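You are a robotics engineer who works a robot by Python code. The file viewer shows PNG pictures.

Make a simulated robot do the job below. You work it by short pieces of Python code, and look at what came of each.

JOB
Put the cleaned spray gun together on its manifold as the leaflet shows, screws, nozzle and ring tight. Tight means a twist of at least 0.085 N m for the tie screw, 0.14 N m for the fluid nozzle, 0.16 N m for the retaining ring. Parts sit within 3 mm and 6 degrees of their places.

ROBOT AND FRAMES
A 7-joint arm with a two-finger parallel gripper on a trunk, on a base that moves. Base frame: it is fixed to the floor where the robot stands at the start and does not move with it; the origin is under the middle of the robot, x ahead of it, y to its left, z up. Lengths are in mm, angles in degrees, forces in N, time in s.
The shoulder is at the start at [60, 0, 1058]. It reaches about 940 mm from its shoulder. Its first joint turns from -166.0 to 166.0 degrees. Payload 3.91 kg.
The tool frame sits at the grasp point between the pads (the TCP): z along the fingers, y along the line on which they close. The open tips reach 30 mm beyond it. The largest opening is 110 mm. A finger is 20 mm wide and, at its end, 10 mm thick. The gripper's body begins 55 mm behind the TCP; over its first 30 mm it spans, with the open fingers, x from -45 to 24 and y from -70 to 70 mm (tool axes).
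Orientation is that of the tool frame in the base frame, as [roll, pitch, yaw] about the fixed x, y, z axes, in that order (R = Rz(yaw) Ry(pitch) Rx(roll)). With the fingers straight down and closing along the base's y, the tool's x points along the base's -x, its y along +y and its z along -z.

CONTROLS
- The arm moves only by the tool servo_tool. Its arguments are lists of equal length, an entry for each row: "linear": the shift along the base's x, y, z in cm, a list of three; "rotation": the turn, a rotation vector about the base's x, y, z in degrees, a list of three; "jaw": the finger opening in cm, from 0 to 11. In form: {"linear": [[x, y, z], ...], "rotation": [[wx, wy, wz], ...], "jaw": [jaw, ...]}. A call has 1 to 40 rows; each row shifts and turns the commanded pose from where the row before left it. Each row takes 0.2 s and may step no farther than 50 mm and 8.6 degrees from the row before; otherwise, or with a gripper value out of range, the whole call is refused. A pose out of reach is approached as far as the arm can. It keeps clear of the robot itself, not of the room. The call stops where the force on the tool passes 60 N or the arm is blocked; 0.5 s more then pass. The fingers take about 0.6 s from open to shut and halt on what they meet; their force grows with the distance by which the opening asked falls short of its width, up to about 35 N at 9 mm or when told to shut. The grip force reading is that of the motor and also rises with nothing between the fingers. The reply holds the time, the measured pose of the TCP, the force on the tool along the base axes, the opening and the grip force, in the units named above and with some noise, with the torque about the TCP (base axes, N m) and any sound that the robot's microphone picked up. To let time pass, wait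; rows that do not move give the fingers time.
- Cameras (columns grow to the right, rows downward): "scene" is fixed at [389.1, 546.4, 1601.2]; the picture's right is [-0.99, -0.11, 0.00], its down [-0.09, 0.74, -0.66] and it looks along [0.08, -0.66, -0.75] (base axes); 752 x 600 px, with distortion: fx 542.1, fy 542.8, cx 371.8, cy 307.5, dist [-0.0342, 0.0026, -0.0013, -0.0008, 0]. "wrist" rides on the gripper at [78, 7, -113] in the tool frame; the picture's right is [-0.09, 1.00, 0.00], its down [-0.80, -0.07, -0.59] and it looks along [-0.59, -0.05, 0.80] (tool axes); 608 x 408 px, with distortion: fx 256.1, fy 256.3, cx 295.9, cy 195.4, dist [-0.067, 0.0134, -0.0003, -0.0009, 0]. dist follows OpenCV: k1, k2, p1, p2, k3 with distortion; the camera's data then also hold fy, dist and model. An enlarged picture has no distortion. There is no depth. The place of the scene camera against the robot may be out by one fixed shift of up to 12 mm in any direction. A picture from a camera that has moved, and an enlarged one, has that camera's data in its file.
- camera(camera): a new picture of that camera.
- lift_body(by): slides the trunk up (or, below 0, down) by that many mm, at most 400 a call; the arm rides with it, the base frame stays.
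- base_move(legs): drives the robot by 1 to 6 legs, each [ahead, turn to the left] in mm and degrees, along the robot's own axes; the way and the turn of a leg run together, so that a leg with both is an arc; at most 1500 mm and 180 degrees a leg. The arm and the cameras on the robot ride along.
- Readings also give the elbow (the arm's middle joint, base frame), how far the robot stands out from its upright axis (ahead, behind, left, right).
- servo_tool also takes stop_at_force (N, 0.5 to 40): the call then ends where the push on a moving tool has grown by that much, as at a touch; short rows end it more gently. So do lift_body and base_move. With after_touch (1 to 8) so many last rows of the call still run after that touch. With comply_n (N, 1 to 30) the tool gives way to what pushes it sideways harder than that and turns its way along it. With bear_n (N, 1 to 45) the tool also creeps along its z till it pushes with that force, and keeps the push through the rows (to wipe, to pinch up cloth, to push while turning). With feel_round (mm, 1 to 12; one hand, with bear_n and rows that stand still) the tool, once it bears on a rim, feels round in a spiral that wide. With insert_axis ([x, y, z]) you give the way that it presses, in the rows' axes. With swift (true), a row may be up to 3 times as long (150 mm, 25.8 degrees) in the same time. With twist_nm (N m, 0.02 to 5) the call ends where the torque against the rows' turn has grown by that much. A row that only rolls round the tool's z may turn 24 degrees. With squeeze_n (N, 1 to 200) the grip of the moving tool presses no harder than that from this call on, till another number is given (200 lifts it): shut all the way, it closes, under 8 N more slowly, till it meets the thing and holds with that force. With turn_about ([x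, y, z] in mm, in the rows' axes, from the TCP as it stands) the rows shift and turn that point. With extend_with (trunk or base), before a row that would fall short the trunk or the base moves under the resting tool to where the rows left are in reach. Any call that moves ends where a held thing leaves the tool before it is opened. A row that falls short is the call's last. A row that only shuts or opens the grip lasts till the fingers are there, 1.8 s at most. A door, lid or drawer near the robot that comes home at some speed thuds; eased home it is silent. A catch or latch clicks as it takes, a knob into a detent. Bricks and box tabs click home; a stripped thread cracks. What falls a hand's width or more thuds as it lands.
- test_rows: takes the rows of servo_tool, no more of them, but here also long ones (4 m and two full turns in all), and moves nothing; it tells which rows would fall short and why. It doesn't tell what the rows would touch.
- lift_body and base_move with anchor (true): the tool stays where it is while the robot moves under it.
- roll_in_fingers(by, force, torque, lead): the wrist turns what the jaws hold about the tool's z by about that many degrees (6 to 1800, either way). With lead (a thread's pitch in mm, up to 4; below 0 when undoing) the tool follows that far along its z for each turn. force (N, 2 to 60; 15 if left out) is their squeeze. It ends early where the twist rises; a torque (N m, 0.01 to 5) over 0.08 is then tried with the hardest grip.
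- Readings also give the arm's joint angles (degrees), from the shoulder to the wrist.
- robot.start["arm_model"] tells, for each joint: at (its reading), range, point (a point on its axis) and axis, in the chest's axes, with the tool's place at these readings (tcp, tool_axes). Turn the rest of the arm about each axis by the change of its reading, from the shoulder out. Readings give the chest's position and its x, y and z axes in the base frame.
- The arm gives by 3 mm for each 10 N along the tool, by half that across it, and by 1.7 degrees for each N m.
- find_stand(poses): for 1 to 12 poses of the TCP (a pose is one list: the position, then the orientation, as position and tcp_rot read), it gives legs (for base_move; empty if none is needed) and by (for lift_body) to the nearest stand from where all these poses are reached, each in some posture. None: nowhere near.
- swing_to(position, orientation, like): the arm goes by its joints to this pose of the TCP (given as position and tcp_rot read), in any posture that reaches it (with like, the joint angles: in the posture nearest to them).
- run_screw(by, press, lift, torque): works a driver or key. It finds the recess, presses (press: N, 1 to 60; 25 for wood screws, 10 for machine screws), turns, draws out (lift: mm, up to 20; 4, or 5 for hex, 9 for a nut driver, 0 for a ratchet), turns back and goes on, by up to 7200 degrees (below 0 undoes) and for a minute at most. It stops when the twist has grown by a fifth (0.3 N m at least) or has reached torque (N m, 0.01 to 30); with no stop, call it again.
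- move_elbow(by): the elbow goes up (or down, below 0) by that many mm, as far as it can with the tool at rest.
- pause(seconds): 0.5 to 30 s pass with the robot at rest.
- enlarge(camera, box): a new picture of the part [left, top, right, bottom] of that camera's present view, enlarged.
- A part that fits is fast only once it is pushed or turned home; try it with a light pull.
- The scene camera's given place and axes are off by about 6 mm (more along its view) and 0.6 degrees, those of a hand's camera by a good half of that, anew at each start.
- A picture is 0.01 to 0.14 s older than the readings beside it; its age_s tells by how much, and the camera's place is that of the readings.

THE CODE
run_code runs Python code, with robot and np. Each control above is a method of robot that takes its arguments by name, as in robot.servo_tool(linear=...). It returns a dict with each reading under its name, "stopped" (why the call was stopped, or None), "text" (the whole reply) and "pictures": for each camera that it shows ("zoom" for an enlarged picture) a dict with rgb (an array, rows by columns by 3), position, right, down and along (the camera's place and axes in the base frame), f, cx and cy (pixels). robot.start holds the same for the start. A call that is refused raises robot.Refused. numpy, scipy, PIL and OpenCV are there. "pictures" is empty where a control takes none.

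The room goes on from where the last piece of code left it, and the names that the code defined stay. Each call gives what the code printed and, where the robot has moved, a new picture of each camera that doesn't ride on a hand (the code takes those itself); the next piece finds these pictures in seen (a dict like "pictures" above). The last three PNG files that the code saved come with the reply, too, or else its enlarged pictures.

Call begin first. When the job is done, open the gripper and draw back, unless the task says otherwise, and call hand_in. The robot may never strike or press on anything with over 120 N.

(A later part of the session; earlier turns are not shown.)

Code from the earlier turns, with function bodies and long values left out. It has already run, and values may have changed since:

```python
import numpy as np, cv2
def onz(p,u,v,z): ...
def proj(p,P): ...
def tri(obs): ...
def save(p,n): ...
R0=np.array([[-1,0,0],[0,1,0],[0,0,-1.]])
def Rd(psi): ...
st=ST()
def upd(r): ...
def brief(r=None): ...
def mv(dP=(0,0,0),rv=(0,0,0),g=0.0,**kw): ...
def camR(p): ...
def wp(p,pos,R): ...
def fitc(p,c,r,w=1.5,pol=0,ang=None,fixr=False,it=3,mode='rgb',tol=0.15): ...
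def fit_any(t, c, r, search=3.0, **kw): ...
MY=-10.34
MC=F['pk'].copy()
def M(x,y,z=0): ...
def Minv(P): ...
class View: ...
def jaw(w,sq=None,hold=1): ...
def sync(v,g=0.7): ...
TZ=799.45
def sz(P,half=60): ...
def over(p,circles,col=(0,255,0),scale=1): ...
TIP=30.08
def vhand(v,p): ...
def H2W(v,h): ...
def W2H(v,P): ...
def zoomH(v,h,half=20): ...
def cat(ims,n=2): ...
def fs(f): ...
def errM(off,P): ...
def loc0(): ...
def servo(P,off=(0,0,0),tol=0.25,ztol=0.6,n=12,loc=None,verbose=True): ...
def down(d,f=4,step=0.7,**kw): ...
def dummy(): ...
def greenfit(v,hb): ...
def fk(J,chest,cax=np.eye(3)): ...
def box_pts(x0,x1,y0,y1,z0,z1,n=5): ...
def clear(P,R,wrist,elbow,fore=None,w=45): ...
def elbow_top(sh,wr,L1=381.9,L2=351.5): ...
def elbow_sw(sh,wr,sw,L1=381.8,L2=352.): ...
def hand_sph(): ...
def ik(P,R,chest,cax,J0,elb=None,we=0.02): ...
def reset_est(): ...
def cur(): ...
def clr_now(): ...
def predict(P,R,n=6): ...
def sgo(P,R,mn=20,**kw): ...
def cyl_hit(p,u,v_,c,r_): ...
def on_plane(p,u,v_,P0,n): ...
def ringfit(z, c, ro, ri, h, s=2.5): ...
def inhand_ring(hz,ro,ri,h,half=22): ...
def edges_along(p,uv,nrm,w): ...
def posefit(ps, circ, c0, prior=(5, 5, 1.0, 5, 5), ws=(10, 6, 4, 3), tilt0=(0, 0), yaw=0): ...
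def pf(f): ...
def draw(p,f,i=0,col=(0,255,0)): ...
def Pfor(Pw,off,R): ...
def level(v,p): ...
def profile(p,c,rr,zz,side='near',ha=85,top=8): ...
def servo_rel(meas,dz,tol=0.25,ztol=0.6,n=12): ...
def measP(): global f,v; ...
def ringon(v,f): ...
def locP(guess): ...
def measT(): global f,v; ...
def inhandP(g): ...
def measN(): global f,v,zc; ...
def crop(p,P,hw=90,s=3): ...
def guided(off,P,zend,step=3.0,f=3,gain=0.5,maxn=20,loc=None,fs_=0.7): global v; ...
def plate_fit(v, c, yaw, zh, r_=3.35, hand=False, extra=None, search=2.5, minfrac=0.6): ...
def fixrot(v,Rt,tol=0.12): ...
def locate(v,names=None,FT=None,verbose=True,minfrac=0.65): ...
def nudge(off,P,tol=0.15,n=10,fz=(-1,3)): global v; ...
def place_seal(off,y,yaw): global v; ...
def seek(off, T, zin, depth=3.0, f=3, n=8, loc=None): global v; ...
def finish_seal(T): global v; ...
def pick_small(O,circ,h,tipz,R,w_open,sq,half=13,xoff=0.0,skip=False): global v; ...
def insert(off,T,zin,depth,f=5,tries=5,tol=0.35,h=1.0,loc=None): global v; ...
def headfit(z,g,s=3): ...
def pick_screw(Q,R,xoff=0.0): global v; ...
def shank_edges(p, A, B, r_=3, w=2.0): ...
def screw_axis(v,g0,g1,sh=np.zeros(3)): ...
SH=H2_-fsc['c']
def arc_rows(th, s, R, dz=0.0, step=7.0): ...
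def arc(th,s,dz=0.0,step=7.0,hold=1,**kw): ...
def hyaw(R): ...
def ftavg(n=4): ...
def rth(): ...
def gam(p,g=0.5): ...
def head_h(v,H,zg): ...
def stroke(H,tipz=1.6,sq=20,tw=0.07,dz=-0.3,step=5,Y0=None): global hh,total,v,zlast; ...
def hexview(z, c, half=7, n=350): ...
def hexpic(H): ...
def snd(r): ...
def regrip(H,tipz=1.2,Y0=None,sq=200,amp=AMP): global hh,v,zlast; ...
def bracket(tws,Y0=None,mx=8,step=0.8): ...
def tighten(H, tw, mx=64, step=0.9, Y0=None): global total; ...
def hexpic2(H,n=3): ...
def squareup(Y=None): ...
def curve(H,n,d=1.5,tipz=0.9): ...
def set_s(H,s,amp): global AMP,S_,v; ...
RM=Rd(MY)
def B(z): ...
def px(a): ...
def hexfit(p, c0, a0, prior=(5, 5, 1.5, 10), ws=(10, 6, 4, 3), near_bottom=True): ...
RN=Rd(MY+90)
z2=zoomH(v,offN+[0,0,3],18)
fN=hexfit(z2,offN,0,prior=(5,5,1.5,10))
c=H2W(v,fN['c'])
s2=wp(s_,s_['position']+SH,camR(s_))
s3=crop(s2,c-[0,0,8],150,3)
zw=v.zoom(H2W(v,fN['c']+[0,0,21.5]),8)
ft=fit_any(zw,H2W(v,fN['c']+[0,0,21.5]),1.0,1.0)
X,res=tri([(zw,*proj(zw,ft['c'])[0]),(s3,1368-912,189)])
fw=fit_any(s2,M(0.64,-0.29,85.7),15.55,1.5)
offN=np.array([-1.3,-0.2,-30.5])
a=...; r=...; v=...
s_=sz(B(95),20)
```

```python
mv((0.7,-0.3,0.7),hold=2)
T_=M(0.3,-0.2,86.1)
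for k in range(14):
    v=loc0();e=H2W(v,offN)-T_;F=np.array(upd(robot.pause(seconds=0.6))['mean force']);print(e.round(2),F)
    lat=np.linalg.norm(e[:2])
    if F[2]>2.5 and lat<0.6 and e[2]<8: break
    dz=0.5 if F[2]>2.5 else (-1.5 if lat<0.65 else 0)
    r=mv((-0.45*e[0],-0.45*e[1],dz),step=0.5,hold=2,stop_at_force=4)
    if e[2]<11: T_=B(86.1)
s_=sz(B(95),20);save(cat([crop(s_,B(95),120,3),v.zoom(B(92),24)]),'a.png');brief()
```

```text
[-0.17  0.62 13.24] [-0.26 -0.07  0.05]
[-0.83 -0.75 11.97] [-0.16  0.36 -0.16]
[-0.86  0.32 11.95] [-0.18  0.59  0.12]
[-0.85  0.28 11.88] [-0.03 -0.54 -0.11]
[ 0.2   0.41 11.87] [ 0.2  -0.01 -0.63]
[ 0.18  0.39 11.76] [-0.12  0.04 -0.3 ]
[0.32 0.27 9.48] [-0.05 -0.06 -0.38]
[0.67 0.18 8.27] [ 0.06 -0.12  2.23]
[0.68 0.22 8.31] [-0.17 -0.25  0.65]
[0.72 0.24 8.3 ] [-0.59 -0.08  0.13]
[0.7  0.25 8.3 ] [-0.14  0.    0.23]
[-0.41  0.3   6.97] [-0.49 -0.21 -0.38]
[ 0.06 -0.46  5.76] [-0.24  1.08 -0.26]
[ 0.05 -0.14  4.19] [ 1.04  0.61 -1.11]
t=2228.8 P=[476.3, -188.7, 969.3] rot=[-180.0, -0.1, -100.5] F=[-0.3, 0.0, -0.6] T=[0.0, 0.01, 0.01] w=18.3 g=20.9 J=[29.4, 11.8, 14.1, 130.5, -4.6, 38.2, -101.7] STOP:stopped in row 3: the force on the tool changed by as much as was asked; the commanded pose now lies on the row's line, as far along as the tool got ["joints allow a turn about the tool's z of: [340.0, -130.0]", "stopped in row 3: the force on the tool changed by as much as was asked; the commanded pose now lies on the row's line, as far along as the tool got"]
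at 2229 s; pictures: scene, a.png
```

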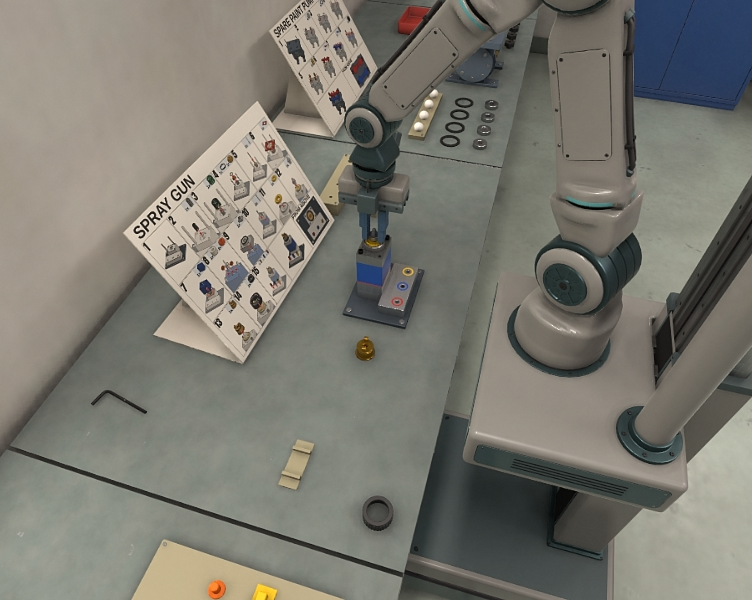

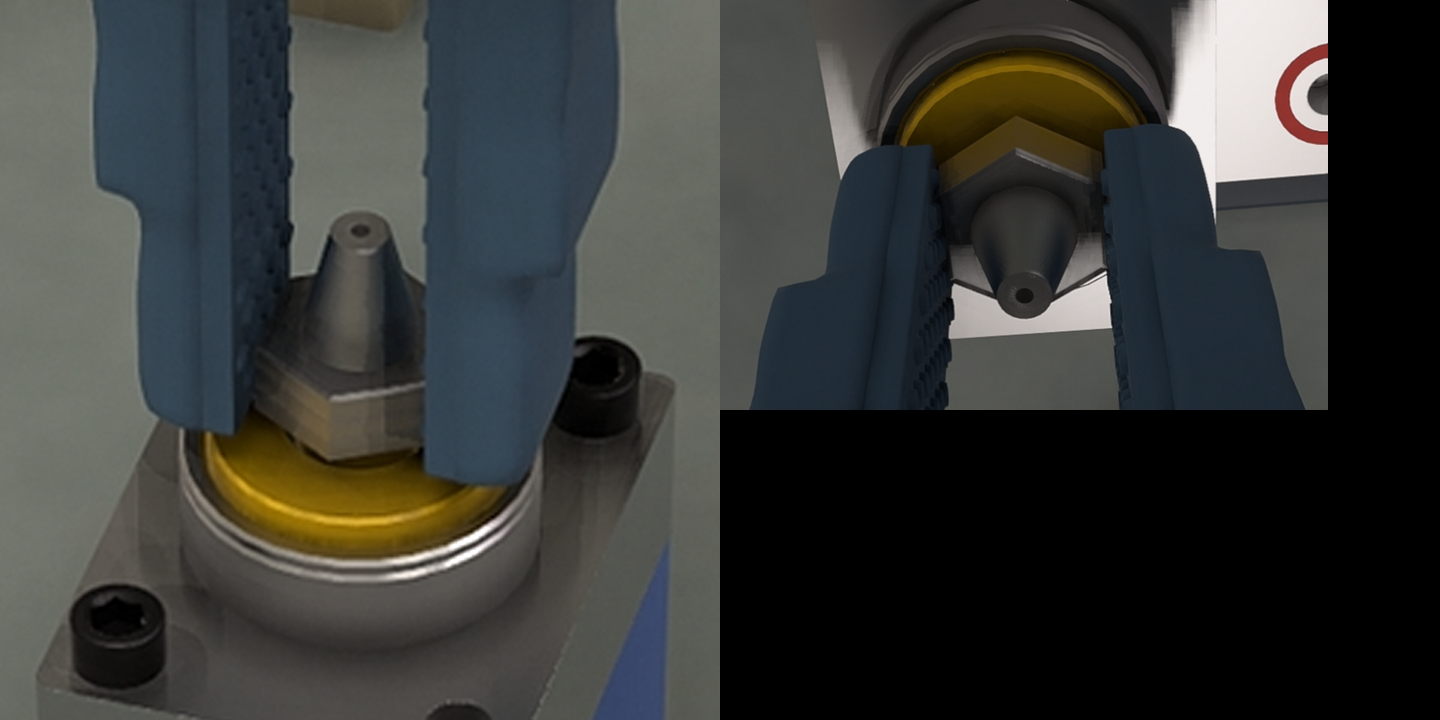

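```python
brief()
for k in range(3):
    v=loc0();e=H2W(v,offN)-B(86.1);F=np.array(upd(robot.pause(seconds=0.6))['mean force']);print(e.round(2),F)
    if F[2]>2.5: break
    r=mv((-0.4*e[0],-0.4*e[1],-0.8),step=0.3,hold=2,stop_at_force=4);print('  ',r['stopped'],snd(r))
v=loc0();e=H2W(v,offN)-B(86.1);print(e.round(2),upd(robot.pause(seconds=0.6))['mean force'])
zw=zoomH(v,offN+[0,0,21.5],8);ft=fit_any(zw,offN+[0,0,21.5],1.0,1.0);print(fs(ft))
s_=sz(B(95),20);save(cat([crop(s_,B(95),120,3),v.zoom(B(92),24)]),'a.png')
```

```text
t=2228.8 P=[476.3, -188.7, 969.3] rot=[-180.0, -0.1, -100.5] F=[-0.3, 0.0, -0.6] T=[0.0, 0.01, 0.01] w=18.3 g=20.9 J=[29.4, 11.8, 14.1, 130.5, -4.6, 38.2, -101.7] STOP:stopped in row 3: the force on the tool changed by as much as was asked; the commanded pose now lies on the row's line, as far along as the tool got ["joints allow a turn about the tool's z of: [340.0, -130.0]", "stopped in row 3: the force on the tool changed by as much as was asked; the commanded pose now lies on the row's line, as far along as the tool got"]
[ 0.06 -0.12  4.15] [ 2.13 -0.08  0.2 ]
   None 
[ 0.04 -0.13  4.18] [0.81 0.2  3.31]
[ 0.04 -0.13  4.19] [0.53, 0.06, 3.53]
c=[-1.34 -0.11 -9.  ] r=0.98 frac=1.0 sd=0.011
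at 2232 s; pictures: scene, a.png
```

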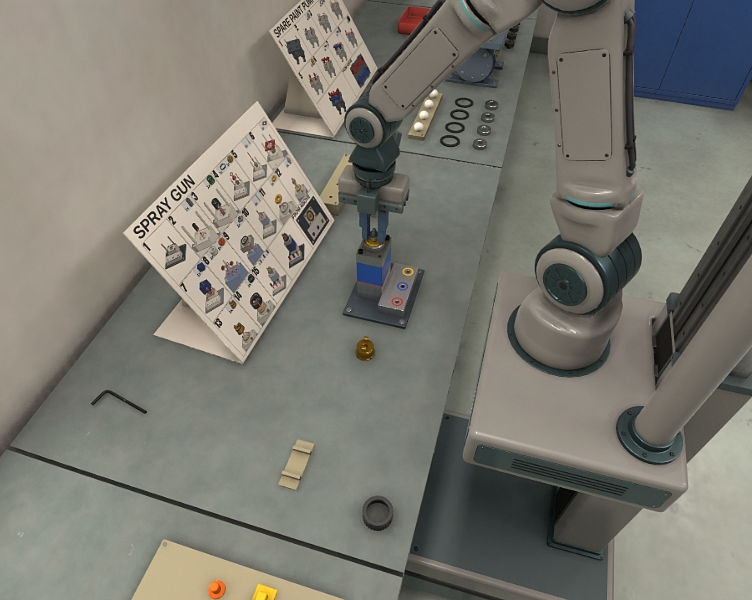

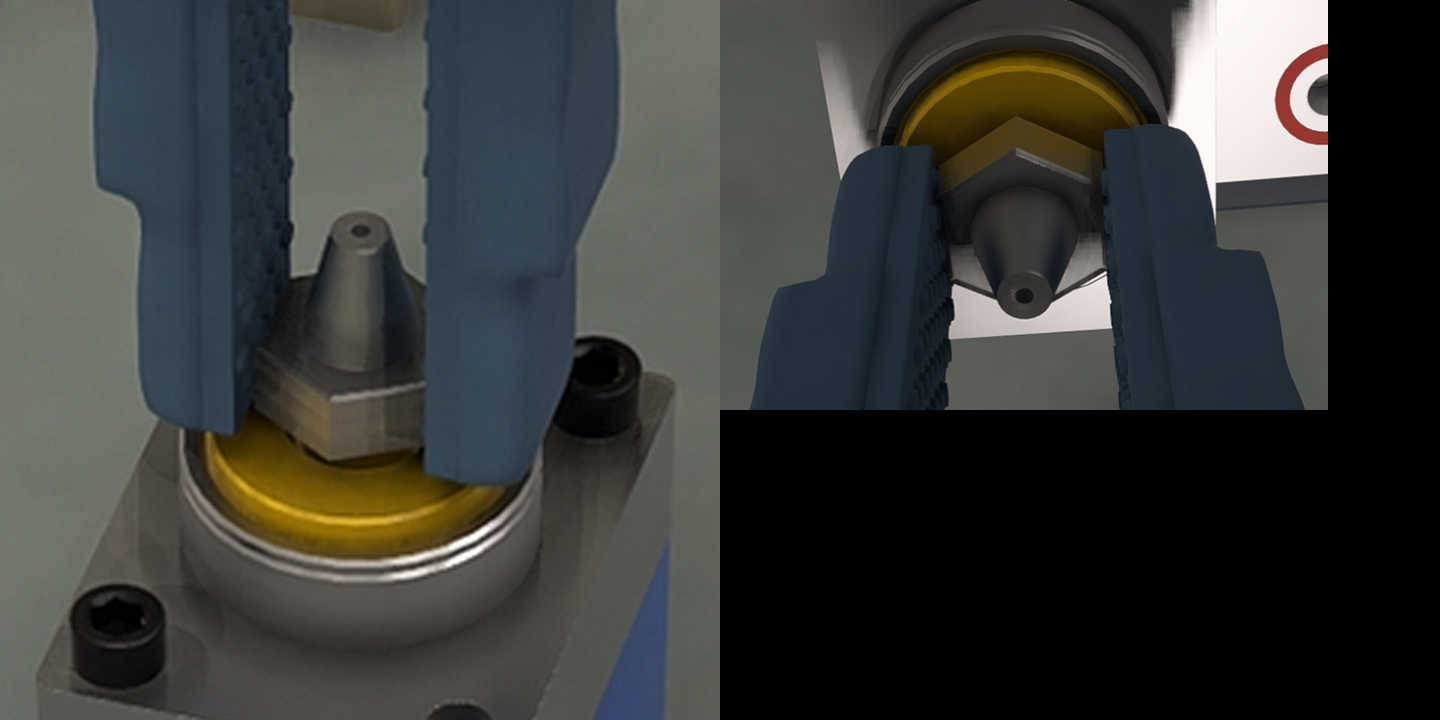

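```python
for y in (150,120,30,-30,-90,-120,-150):
    R=Rd(MY+y);print(y,predict(st.C,R,n=10) if abs(y-90)<180 else predict(st.C,R,n=10))
def noz(v,zg):
    # height of the hexagon's underside above the washer, from the tip hole on the known axis
    g=B(86.1+zg+21.5);z=v.zoom(g,8);f=fit_any(z,g,1.0,2.0)
    if not f: return np.nan
    o=z['position'];d=f['c']-o;t=((g-o)[:2]@d[:2])/(d[:2]@d[:2]);return (o+t*d)[2]-B(86.1+21.5)[2]
ntot=0
for k in range(3):
    r=arc(-60,-1.3,dz=-0.15,step=5,twist_nm=0.08,hold=3);v=loc0();e=H2W(v,offN)-B(86.1);ntot+=60
    print(round(hyaw(st.CR)-MY),e.round(2),'h %.2f'%noz(v,e[2]),v.n,r.get('mean force',r['force']),r['ft_torque'],r['stopped'] or '',snd(r),r['joint angles'])
    if r['stopped']: break
s_=sz(B(95),20);save(cat([crop(s_,B(95),120,3),v.zoom(B(92),24)]),'a.png')
```

```text
150 ({'hand_leaf': 183, 'hand_wall': 382, 'arm_leaf': 265, 'arm_wall': 430, 'fing_leaf': 188, 'fing_wall': 458, 'hand_tab': 224}, array([  39.,   13.,   24.,  131.,   -8.,   38., -158.]), np.float64(0.0))
120 ({'hand_leaf': 183, 'hand_wall': 411, 'arm_leaf': 265, 'arm_wall': 430, 'fing_leaf': 188, 'fing_wall': 458, 'hand_tab': 224}, array([  34.,   12.,   19.,  131.,   -6.,   38., -130.]), np.float64(0.0))
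30 ({'hand_leaf': 183, 'hand_wall': 411, 'arm_leaf': 265, 'arm_wall': 430, 'fing_leaf': 188, 'fing_wall': 458, 'hand_tab': 224}, array([ 21.,  12.,   4., 131.,  -1.,  38., -45.]), np.float64(0.0))
-30 ({'hand_leaf': 183, 'hand_wall': 411, 'arm_leaf': 265, 'arm_wall': 430, 'fing_leaf': 188, 'fing_wall': 458, 'hand_tab': 224}, array([ 12.,  12.,  -5., 131.,   2.,  38.,  12.]), np.float64(0.0))
-90 ({'hand_leaf': 183, 'hand_wall': 411, 'arm_leaf': 265, 'arm_wall': 430, 'fing_leaf': 188, 'fing_wall': 459, 'hand_tab': 224}, array([  3.,  12., -15., 131.,   5.,  38.,  69.]), np.float64(0.0))
-120 ({'hand_leaf': 174, 'hand_wall': 367, 'arm_leaf': 265, 'arm_wall': 430, 'fing_leaf': 188, 'fing_wall': 459, 'hand_tab': 224}, array([  71.,   98.,  115.,  132.,  -80.,  115., -172.]), np.float64(19.7))
-150 ({'hand_leaf': 175, 'hand_wall': 366, 'arm_leaf': 265, 'arm_wall': 430, 'fing_leaf': 188, 'fing_wall': 458, 'hand_tab': 224}, array([  83.,   47.,   87.,  131.,  -56.,   62., -172.]), np.float64(0.0))
30 [ 0.02 -0.08  4.02] h 3.93 7 [0.05, -0.35, 0.48] [-0.01, 0.04, -0.01]   [20.4, 11.6, 4.3, 130.3, -1.4, 38.1, -44.6]
-30 [-0.04 -0.07  3.94] h 3.88 6 [-0.29, -0.23, 0.26] [0.01, -0.02, 0.01]   [11.7, 11.7, -5.4, 130.2, 1.7, 38.1, 11.9]
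-90 [-0.06  0.06  3.72] h 3.57 6 [-0.65, 2.82, 0.08] [0.0, -0.03, -0.02]   [2.9, 12.1, -15.2, 130.3, 5.2, 38.3, 68.4]
at 2241 s; pictures: scene, a.png
```

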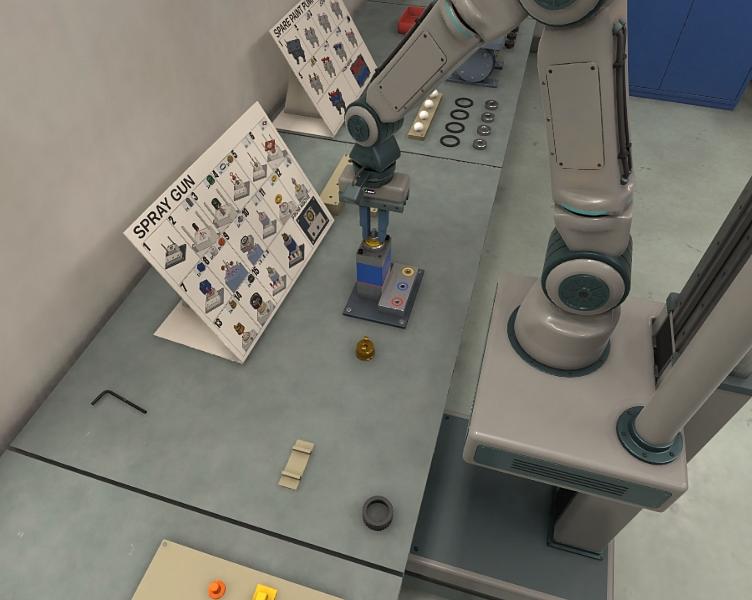

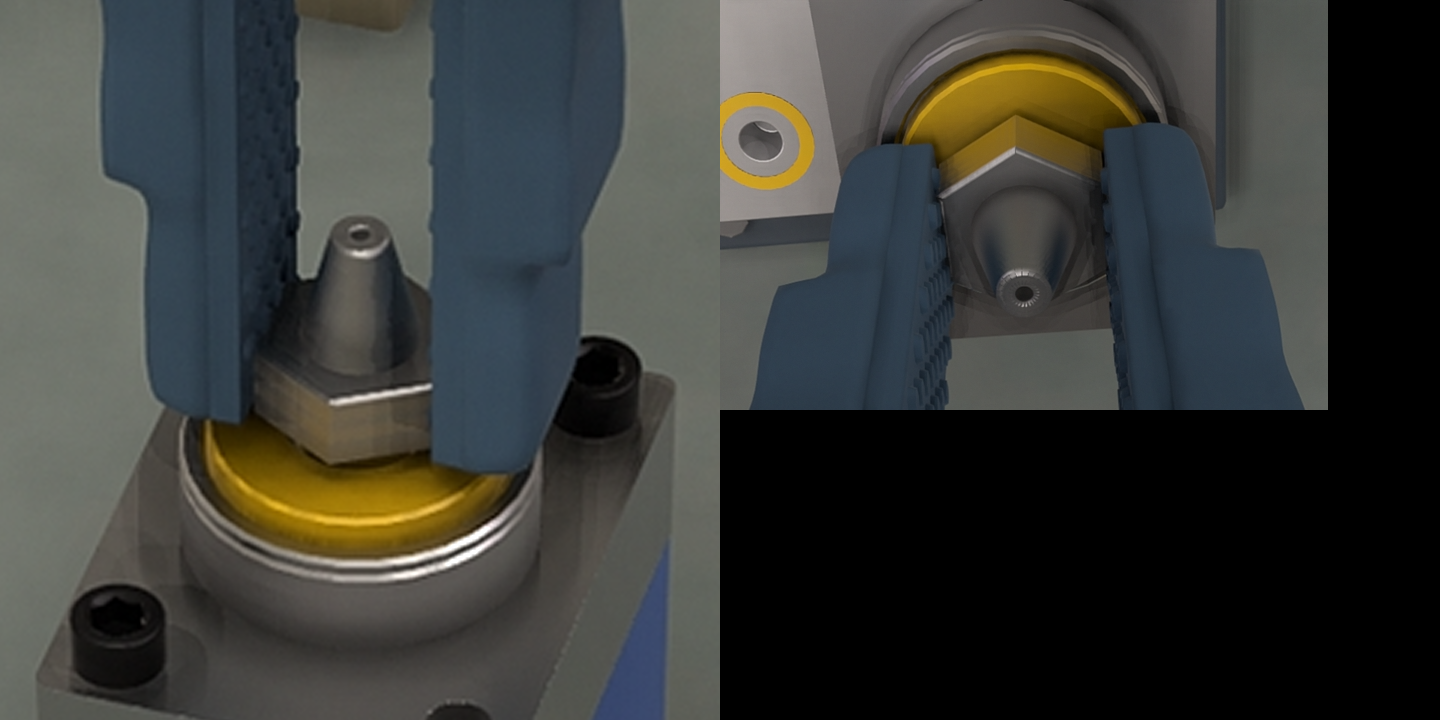

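```python
def ryaw(): return ((hyaw(st.CR)-MY)+180)%360-180
def turn_to(y,step=8,**kw):
    th=y-ryaw()
    while abs(th)>0.3:
        d=np.clip(th,-200,200);r=arc(d,0,step=step,hold=1,**kw);th-=d
        if r['stopped']: return r
    return st.r
def centre(T,toly=0.4,tolx=0.5,tolz=0.6,n=8):
    global v
    for i in range(n):
        v=loc0();e=T-H2W(v,(0,-0.1,-TIP));eh=R0@v.R.T@e
        if abs(eh[1])<toly and abs(eh[0])<tolx and abs(e[2])<tolz: break
        if i<n-1: mv(np.where(abs(e)>1.3,0.9,0.45)*e,hold=2,step=3)
    sync(v,0.5);return eh
def nstroke(tw=0.08,step=6,sq=20,ang=180):
    global ntot,hN
    jaw(27,sq=200,hold=2)
    turn_to(90)
    hexp=max(0,4.15-ntot/360)
    eh=centre(B(86.1+max(hexp,0.5)+0.9));hN=noz(v,hexp)
    jaw(0,sq=sq,hold=3);w_=st.r['width'];y0=ryaw()
    r=arc(-ang,0,dz=-min(ang/360,max(hexp-0.2,0)),step=step,twist_nm=tw,hold=2);d=y0-ryaw()
    print('tot %.0f h %.2f'%(ntot,hN),eh.round(1),'w',w_,'F',r.get('mean force',r['force']),'T',r['ft_torque'][2],'turn %.0f'%d,r['stopped'] or '',snd(r));ntot+=d
    return r['stopped']
for k in range(6):
    if nstroke(): break
v=loc0();s_=sz(B(95),20);save(cat([crop(s_,B(95),120,3),v.zoom(B(92),24)]),'a.png');brief()
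```

```text
tot 180 h 4.84 [ 0.3 -0.4  0.1] w 18.2 F [-0.14, -2.68, 0.37] T 0.03 turn 180  
tot 360 h 5.04 [ 0.3 -0.1 -0.2] w 18.3 F [2.58, -0.85, 0.24] T 0.03 turn 180  
tot 540 h 4.43 [ 0.1 -0.4  0.3] w 18.3 F [0.34, 0.38, 0.53] T -0.01 turn 180  
tot 720 h 4.11 [ 0.  -0.4  0.4] w 18.2 F [2.05, 2.98, -0.14] T 0.02 turn 180  
tot 900 h 3.83 [-0.2  0.1 -0.4] w 18.5 F [3.39, 0.02, -0.11] T 0.01 turn 180  
tot 1080 h 3.35 [-0.2  0.2 -0. ] w 18.4 F [2.44, 0.26, 0.12] T -0.01 turn 180  
t=2339.4 P=[475.9, -189.5, 968.0] rot=[179.9, 0.0, 79.6] F=[2.44, 0.26, 0.12] T=[0.03, 0.0, -0.01] w=18.4 g=20.6 J=[1.3, 12.2, -16.8, 130.7, 5.7, 37.5, 68.0]  ["joints allow a turn about the tool's z of: [160.0, -310.0]"]
at 2339 s; pictures: scene, a.png
```

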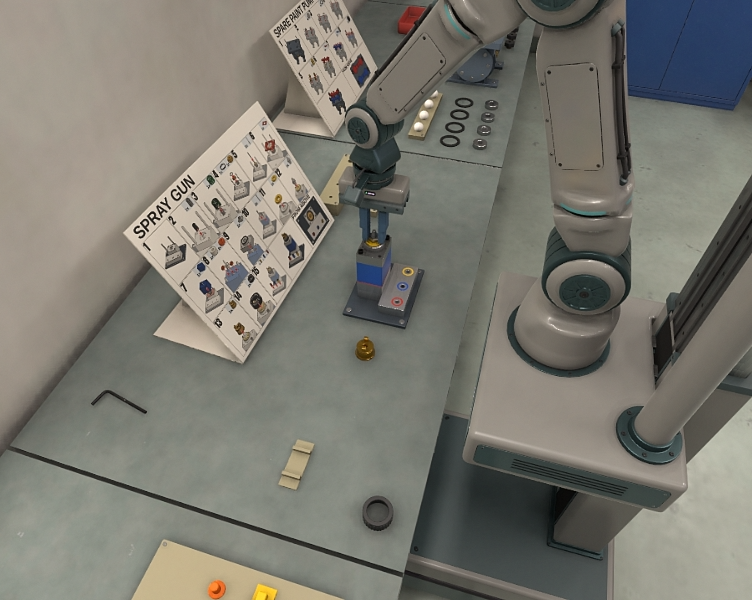

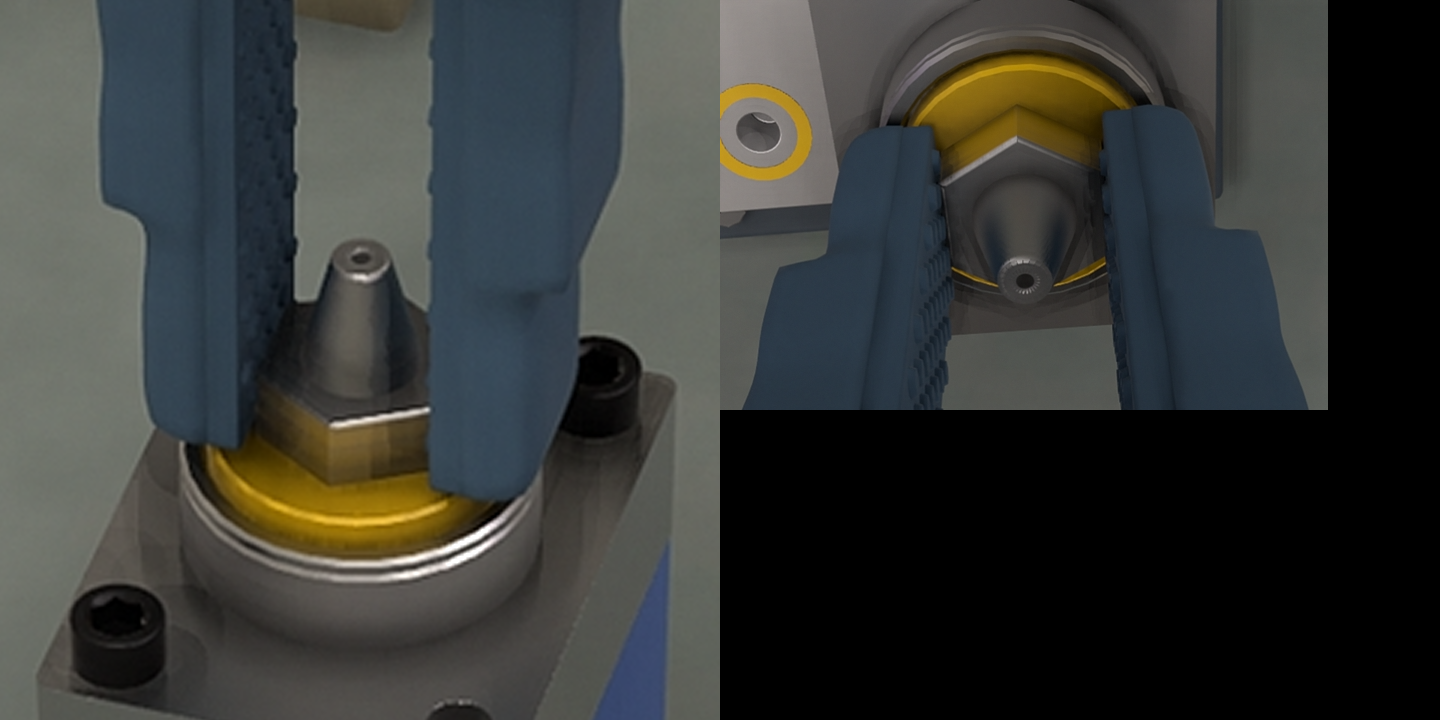

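```python
def noz_s():
    s_=sz(B(95),20);s3=crop(s_,B(95),120,3);g=cv2.GaussianBlur(s3['rgb'].mean(2).astype(np.float32),(0,0),3)
    sub=g[225:290,345:378];y,x=np.unravel_index(np.argmin(sub-cv2.GaussianBlur(g,(0,0),9)[225:290,345:378]),sub.shape)
    return round(4.19-(y+225-231)/7.7,2),s3
print(noz_s()[0])
for k in range(3):
    stop=nstroke(tw=0.08,step=3,sq=200,ang=111 if False else 114)
    h,s3=noz_s();print('scene h',h,'yaw',ryaw())
    if stop: break
    r=arc(-66,0,step=2,twist_nm=0.08,hold=2);d=-24-ryaw();ntot+=d;print('  more',round(d),r['stopped'],r['ft_torque'],snd(r),noz_s()[0])
    if r['stopped']: break
print(ntot,ryaw());v=loc0();save(cat([noz_s()[1],v.zoom(B(92),24)]),'a.png');brief()
```

```text
0.55
tot 1260 h 2.81 [-0.4  0.  -0.6] w 18.2 F [-0.4, -0.7, -0.1] T -0.03 turn 107 stopped in row 37: the torque grew by the amount asked; the commanded pose is now the measured one 
scene h -0.87 yaw -17.16024334303694
1367.1368764654899 -17.16024334303694
t=2358.5 P=[475.3, -190.3, 967.9] rot=[-179.9, 0.3, 152.5] F=[-0.4, -0.7, -0.1] T=[0.07, 0.01, -0.03] w=18.2 g=34.7 J=[11.6, 11.7, -5.3, 130.7, 1.6, 37.3, -0.9] STOP:stopped in row 37: the torque grew by the amount asked; the commanded pose is now the measured one ["joints allow a turn about the tool's z of: [240.0, -240.0]", 'stopped in row 37: the torque grew by the amount asked; the commanded pose is now the measured one']
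at 2359 s; pictures: scene, a.png
```

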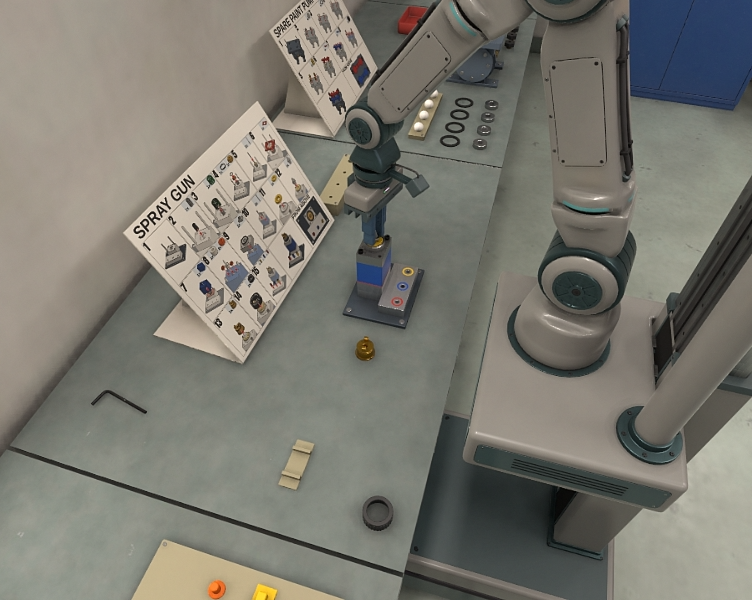

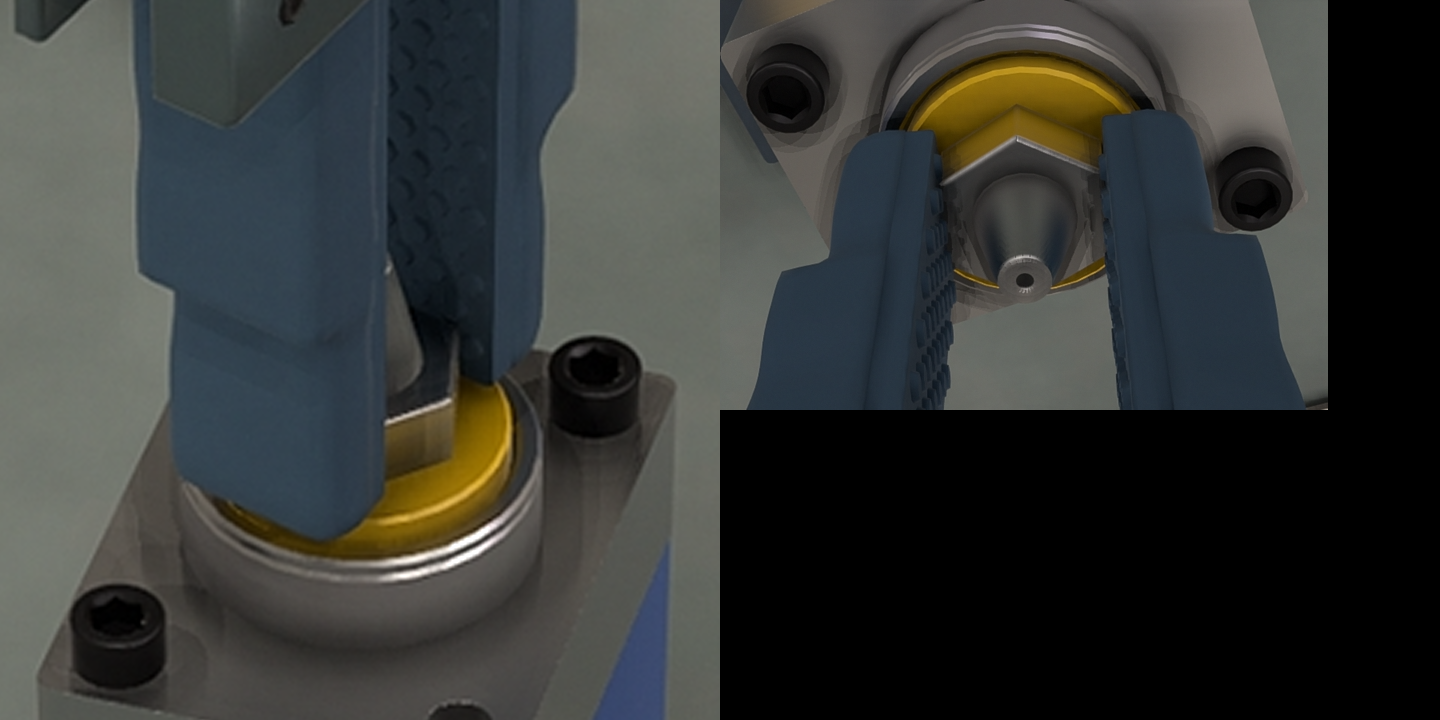

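```python
st.C=st.P.copy()
def ramp(tws,mx=30,step=0.8,ymin=-95):
    global ntot
    for tw in tws:
        for rep in range(2):
            robot.pause(seconds=2.0);T0,F0=ftavg(2);y0=ryaw();th=max(ymin-y0,-mx)
            if th>-3: print('end of stroke');return False
            r=arc(th,0,step=step,twist_nm=tw,hold=0);d=y0-ryaw();ntot+=d
            print(tw,'T0',T0[2],'turned %.1f tot %.0f'%(d,ntot),'STOP' if r['stopped'] else 'ran',r['ft_torque'],r['force'],r['width'],snd(r))
            if r['stopped']: st.C=st.P.copy();break
        else: return False
    return True
ramp([0.10,0.12,0.14,0.16,0.18])
v=loc0();save(cat([noz_s()[1],v.zoom(B(92),24)]),'a.png');print(ryaw())
```

```text
0.1 T0 -0.02 turned 13.3 tot 1380 STOP [0.05, 0.03, -0.04] [0.0, -0.2, 0.0] 18.2 
0.12 T0 -0.01 turned 14.9 tot 1395 STOP [-0.01, 0.03, -0.07] [-0.3, 0.4, -0.6] 18.2 
0.14 T0 -0.04 turned 2.7 tot 1398 STOP [0.04, 0.0, -0.01] [0.1, -0.3, -1.3] 18.2 
0.16 T0 -0.02 turned 7.1 tot 1405 STOP [-0.02, 0.0, -0.08] [-0.3, 0.2, -0.3] 18.2 
0.18 T0 -0.015 turned 7.8 tot 1413 STOP [-0.02, -0.03, -0.12] [-0.1, 0.8, 0.5] 18.2 
-62.96062163194209
at 2395 s; pictures: scene, a.png
```

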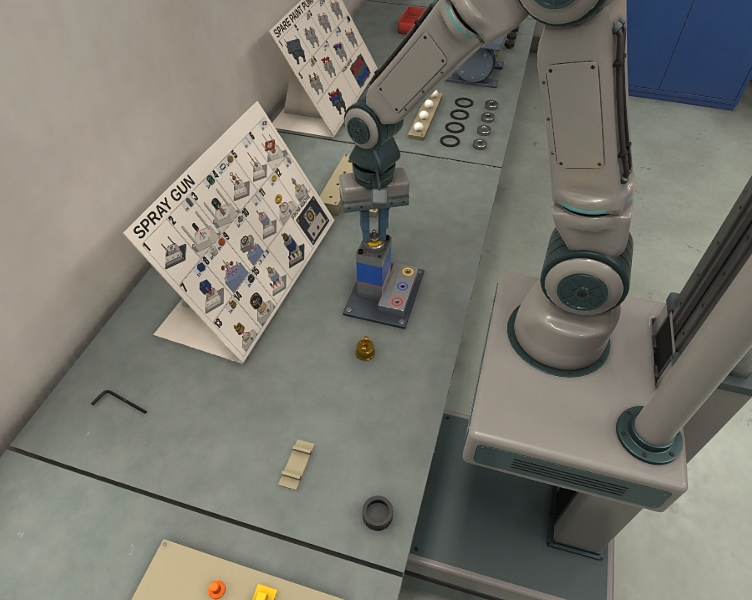

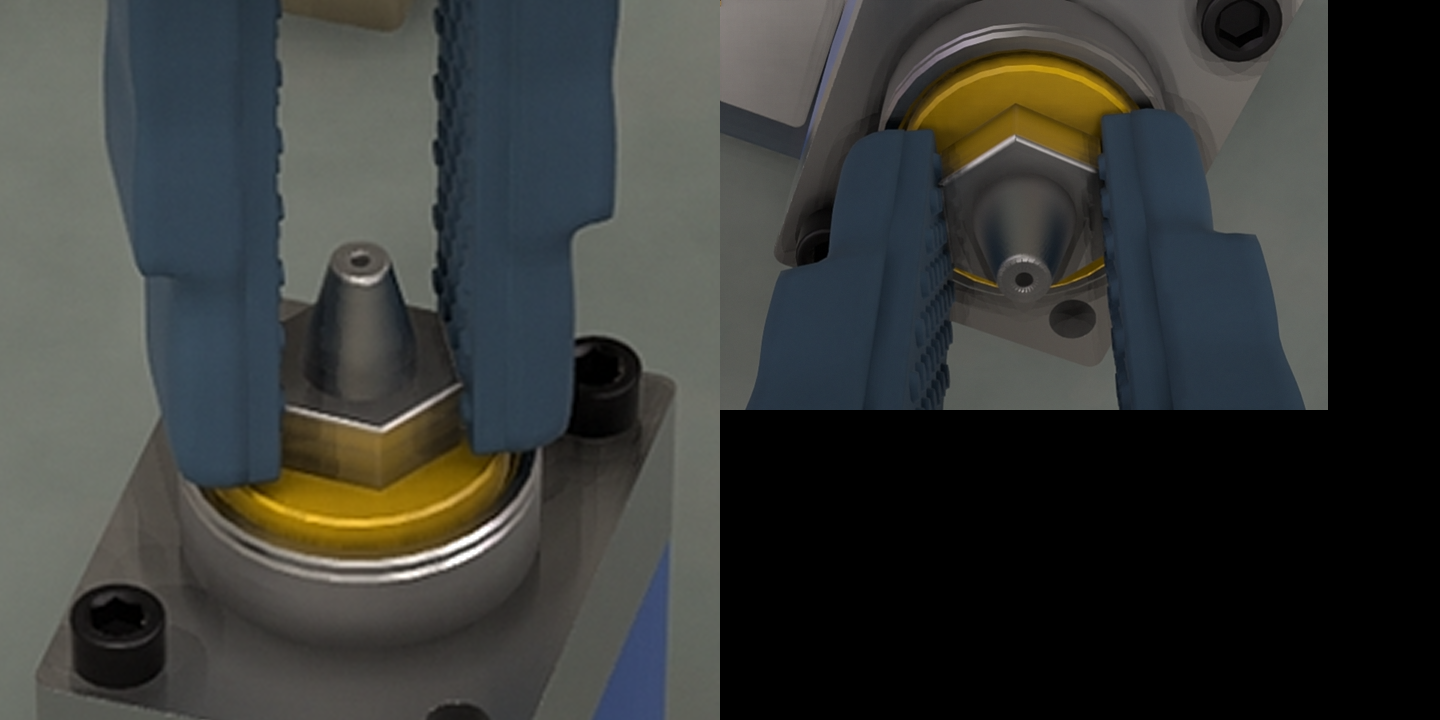

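```python
robot.pause(seconds=2);TT=[]
for j in range(20):
    r=arc(-1.5,0,step=1.5,hold=0);ntot+=1.5;TT.append(r['ft_torque'][2])
    if snd(r): print(snd(r));break
    if len(TT)>=4 and np.mean(TT[-4:])>0.195: break
print(TT,ntot,ryaw(),r['width'],r['force'])
print([upd(robot.pause(seconds=0.5))['ft_torque'][2] for i in range(6)])
v=loc0();save(cat([noz_s()[1],v.zoom(B(92),24)]),'a.png')
```

```text
[0.16, 0.19, 0.18, 0.19, 0.14, 0.21, 0.22, 0.23] 1424.9372547543949 -74.96062163194209 18.2 [-0.1, 0.4, 0.1]
[0.11, 0.04, 0.03, 0.07, 0.03, 0.11]
at 2403 s; pictures: scene, a.png
```

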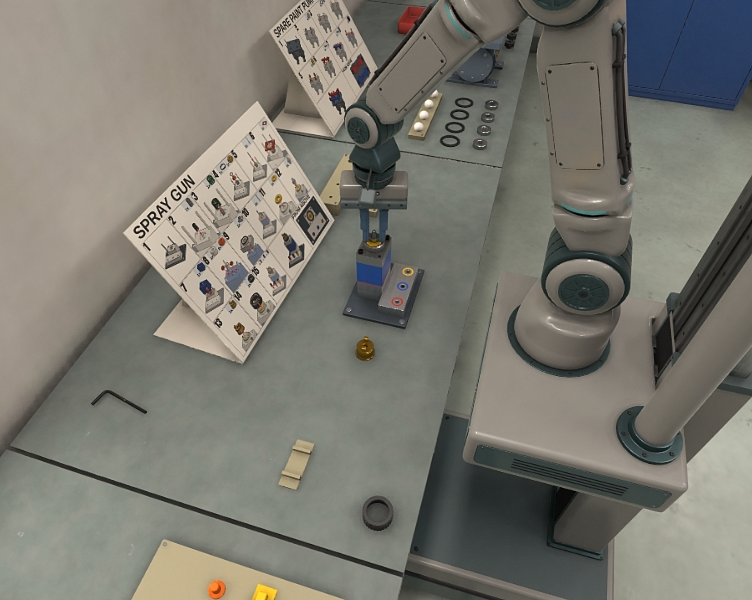

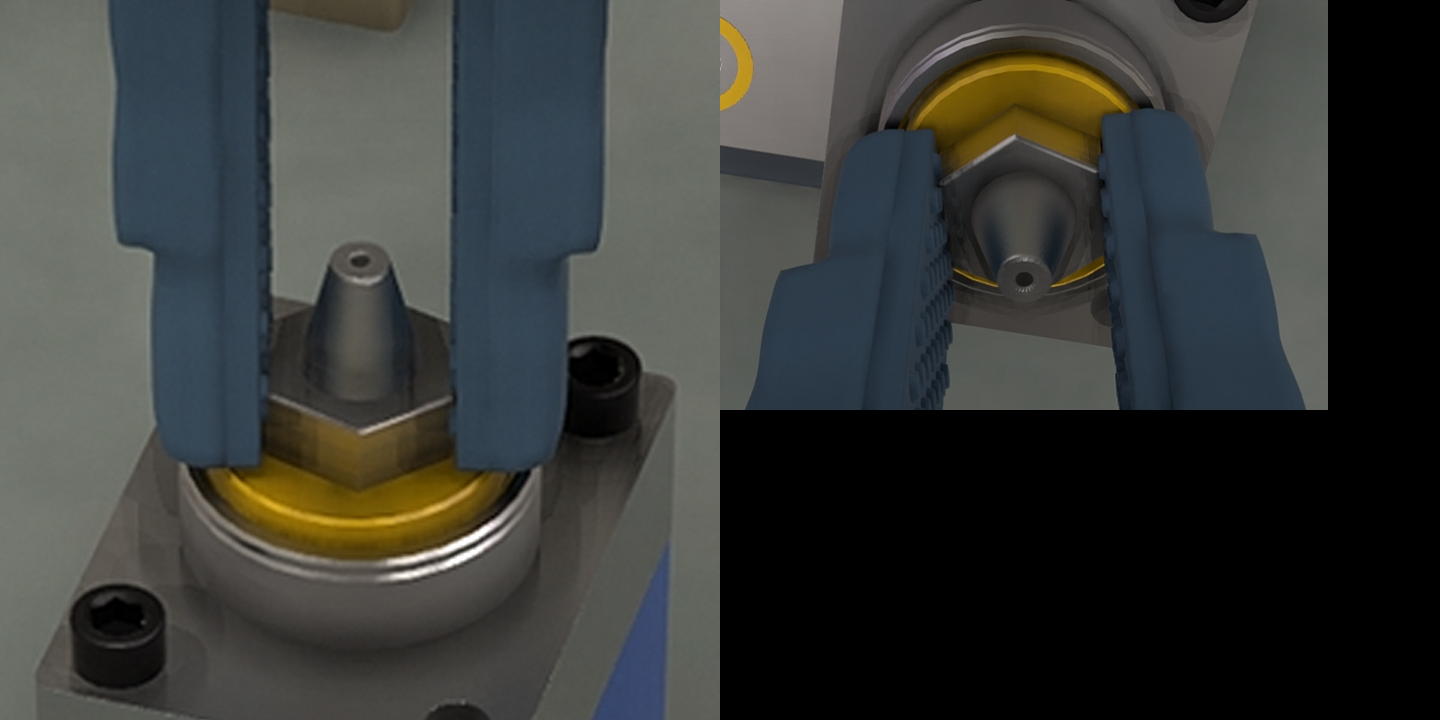

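```python
jaw(27,sq=200,hold=2);mv((0,0,30),step=8,hold=1);mv((0,0,40),hold=1)
turn_to(0)
v=locate(View());zN=v.zoom(B(92),28)
r=upd(robot.base_move(legs=[[-60,0]]));reset_est();print(r['robot x, y, heading'],r['position'],r['stopped'])
CP=np.array([474.5,-34.5,TZ])
sgo((CP[0],CP[1]+10,1030),RM,jaw=50)
cv_=[]
for y in (-4.7,65):
    sgo((CP[0],CP[1],TZ+TIP+48),Rd(y));v=View();cv_.append(v.zoom(CP+[0,0,16],24))
save(cat([cv2.resize(c_['rgb'],None,fx=1.5,fy=1.5) for c_ in cv_]+[zN]),'a.png')
```

```text
loc ['y', 'b', 'r', 'ra', 'rb', 'rc', 'rd', 'g1', 'g2'] corr [ 0.2  -0.4   0.26  0.   -0.1  -0.06] cost 1.7 M [  0.63  -0.87 188.46] tilt [ 0.09 -0.21  0.22]
[36.9, -5.2, -10.3] [417.6, -180.5, 1038.9] None
[474.3, -25.1, 1030.3] [-9.1, 7.2, 0.0, 123.3, -0.2, 49.4, 9.7] {'hand_leaf': 265, 'hand_wall': 464, 'arm_leaf': 320, 'arm_wall': 461, 'fing_leaf': 262, 'fing_wall': 506, 'hand_tab': 286} [ 184.  -19. 1435.] 
[475.8, -34.8, 879.4] [-6.9, 26.0, 0.8, 129.9, -1.0, 24.1, 3.0] {'hand_leaf': 188, 'hand_wall': 458, 'arm_leaf': 256, 'arm_wall': 458, 'fing_leaf': 187, 'fing_wall': 499, 'hand_tab': 135} [ 298.  -28. 1388.] 
[476.1, -34.4, 876.9] [8.4, 27.4, 18.4, 130.1, -20.3, 24.9, -48.5] {'hand_leaf': 172, 'hand_wall': 439, 'arm_leaf': 255, 'arm_wall': 458, 'fing_leaf': 166, 'fing_wall': 471, 'hand_tab': 132} [ 298.  -72. 1384.]
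at 2416 s; pictures: scene, a.png
```

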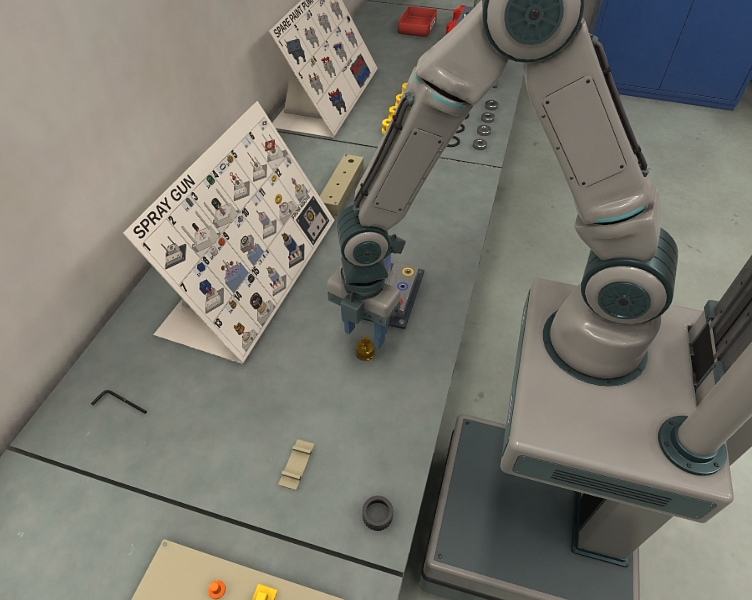

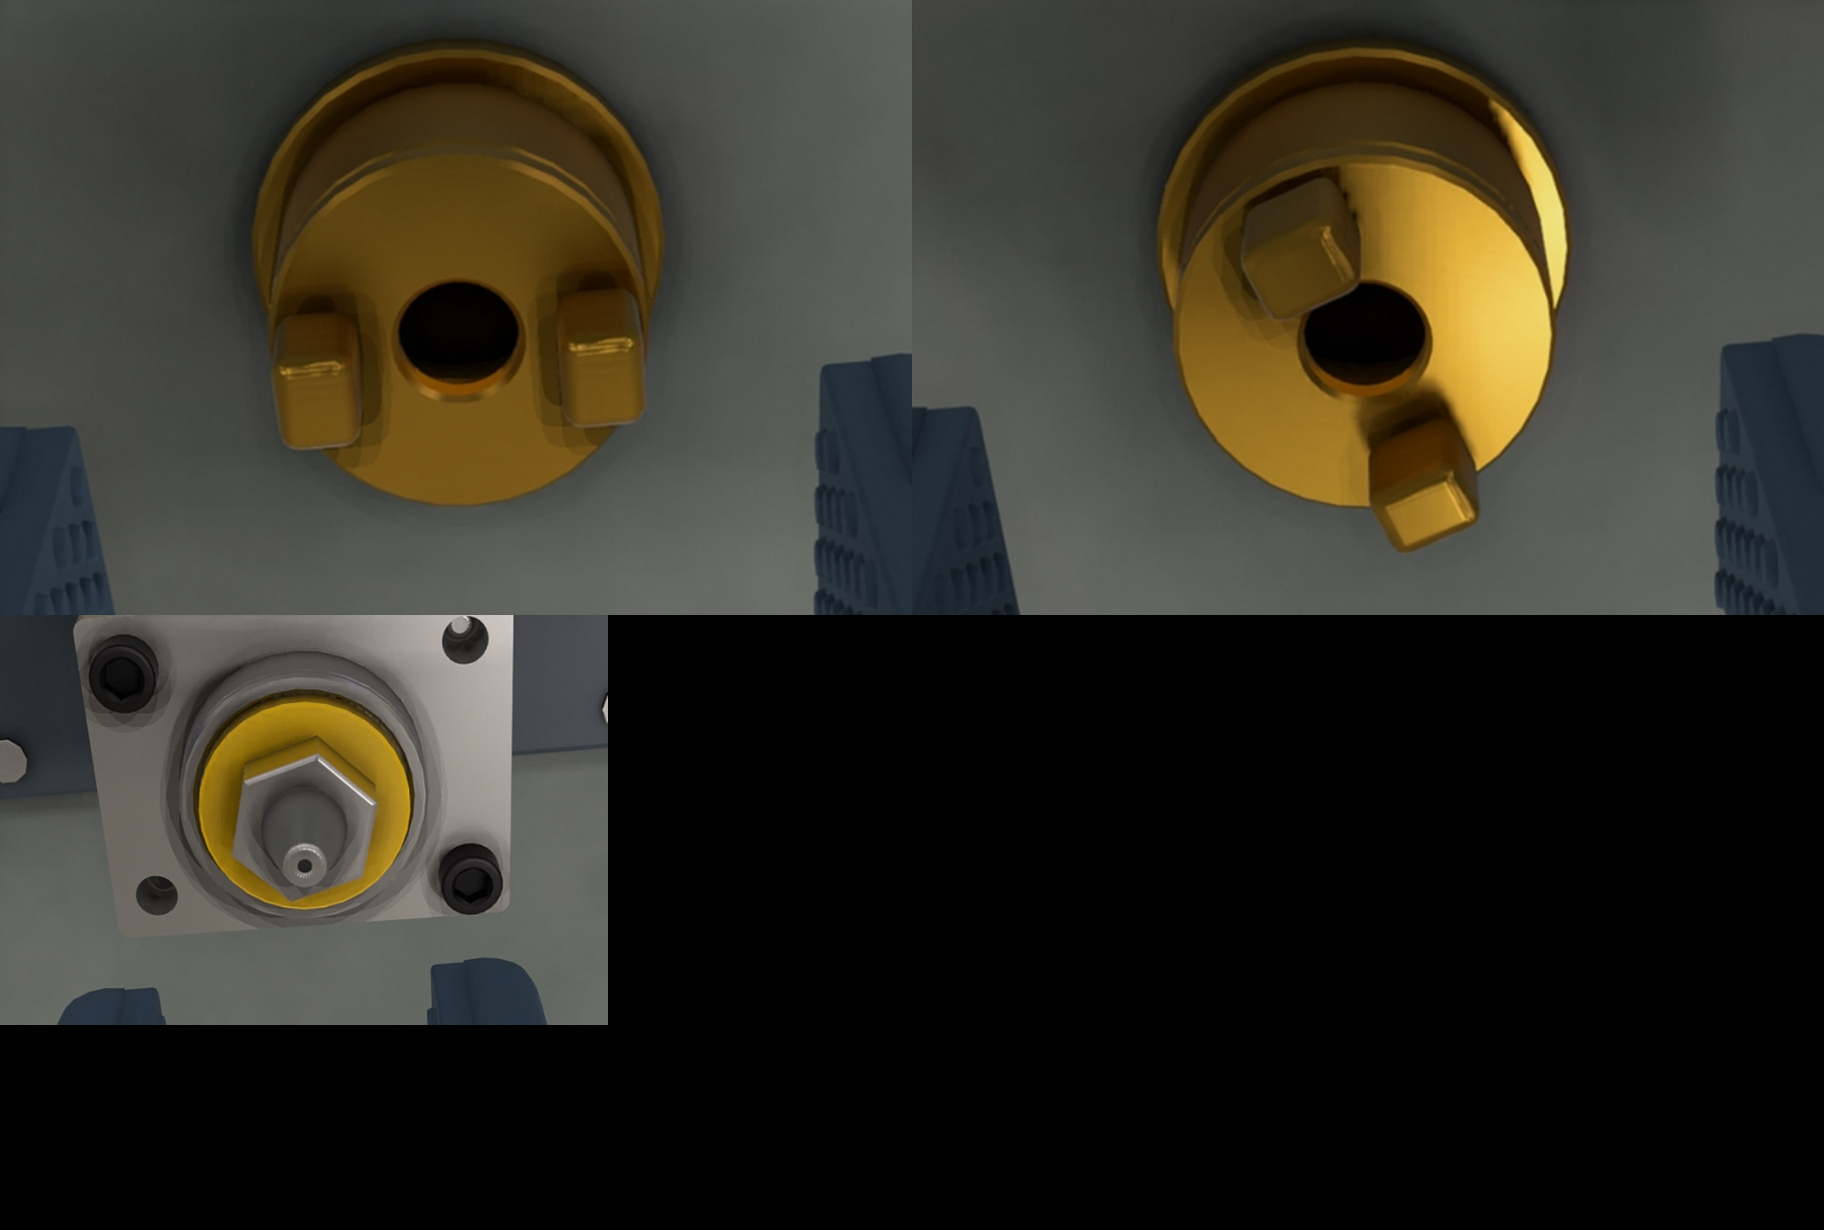

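```python
hole=[fit_any(z,CP+[0,0,21.5],4.75,2.5) for z in cv_]
X,res=tri([(z,*proj(z,f['c'])[0]) for z,f in zip(cv_,hole)]);print([fs(f) for f in hole],X.round(2),res,X[2]-TZ)
def arcfit(z,c,r,side,ha=80,s=1.0):
    a=np.degrees(np.arctan2(*(np.array(c)-z['position'])[[1,0]]))+(180 if side=='near' else 0)
    return fitc(z,np.array(c),r,w=s,ang=a+np.arange(-ha,ha+1,2.))
for z in cv_:
    c=hole[cv_.index(z) if False else 0]['c'] if z is cv_[0] else hole[1]['c']
    print('top',fs(arcfit(z,[c[0],c[1],TZ+21.5],14.8,'far',60)),'flange',fs(arcfit(z,[c[0],c[1],TZ+0.3],17.5,'near',80)))
z=cv_[0];hs=[onz(z,*px(p),TZ+32) for p in ((318,412),(603,388))];print(np.round(hs,2),np.degrees(np.arctan2(*(hs[1]-hs[0])[[1,0]])))
hs=[onz(z,*px(p),TZ+32) for p in ((322,448),(606,425))];print(np.round(hs,2),np.degrees(np.arctan2(*(hs[1]-hs[0])[[1,0]])))
dummy()
```

```text
['c=[474.08 -34.15 820.95] r=4.54 frac=0.84 sd=0.098', 'c=[474.4  -35.23 820.95] r=4.75 frac=0.74 sd=0.086'] [474.96 -34.33 818.84] [0.08, 0.08] 19.388802865835714
top c=[474.35 -34.32 820.95] r=15.36 frac=0.85 sd=0.064 flange c=[476.27 -34.6  799.75] r=18.30 frac=1.0 sd=0.03
top c=[474.88 -34.4  820.95] r=14.97 frac=0.75 sd=0.034 flange c=[474.7  -34.92 799.75] r=17.24 frac=0.44 sd=0.078
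[[473.98 -45.29 831.45]
 [475.69 -23.19 831.45]] 85.58392541453203
[[477.09 -45.61 831.45]
 [478.86 -23.37 831.45]] 85.43629709209894
at 2416 s; pictures: a.png
```

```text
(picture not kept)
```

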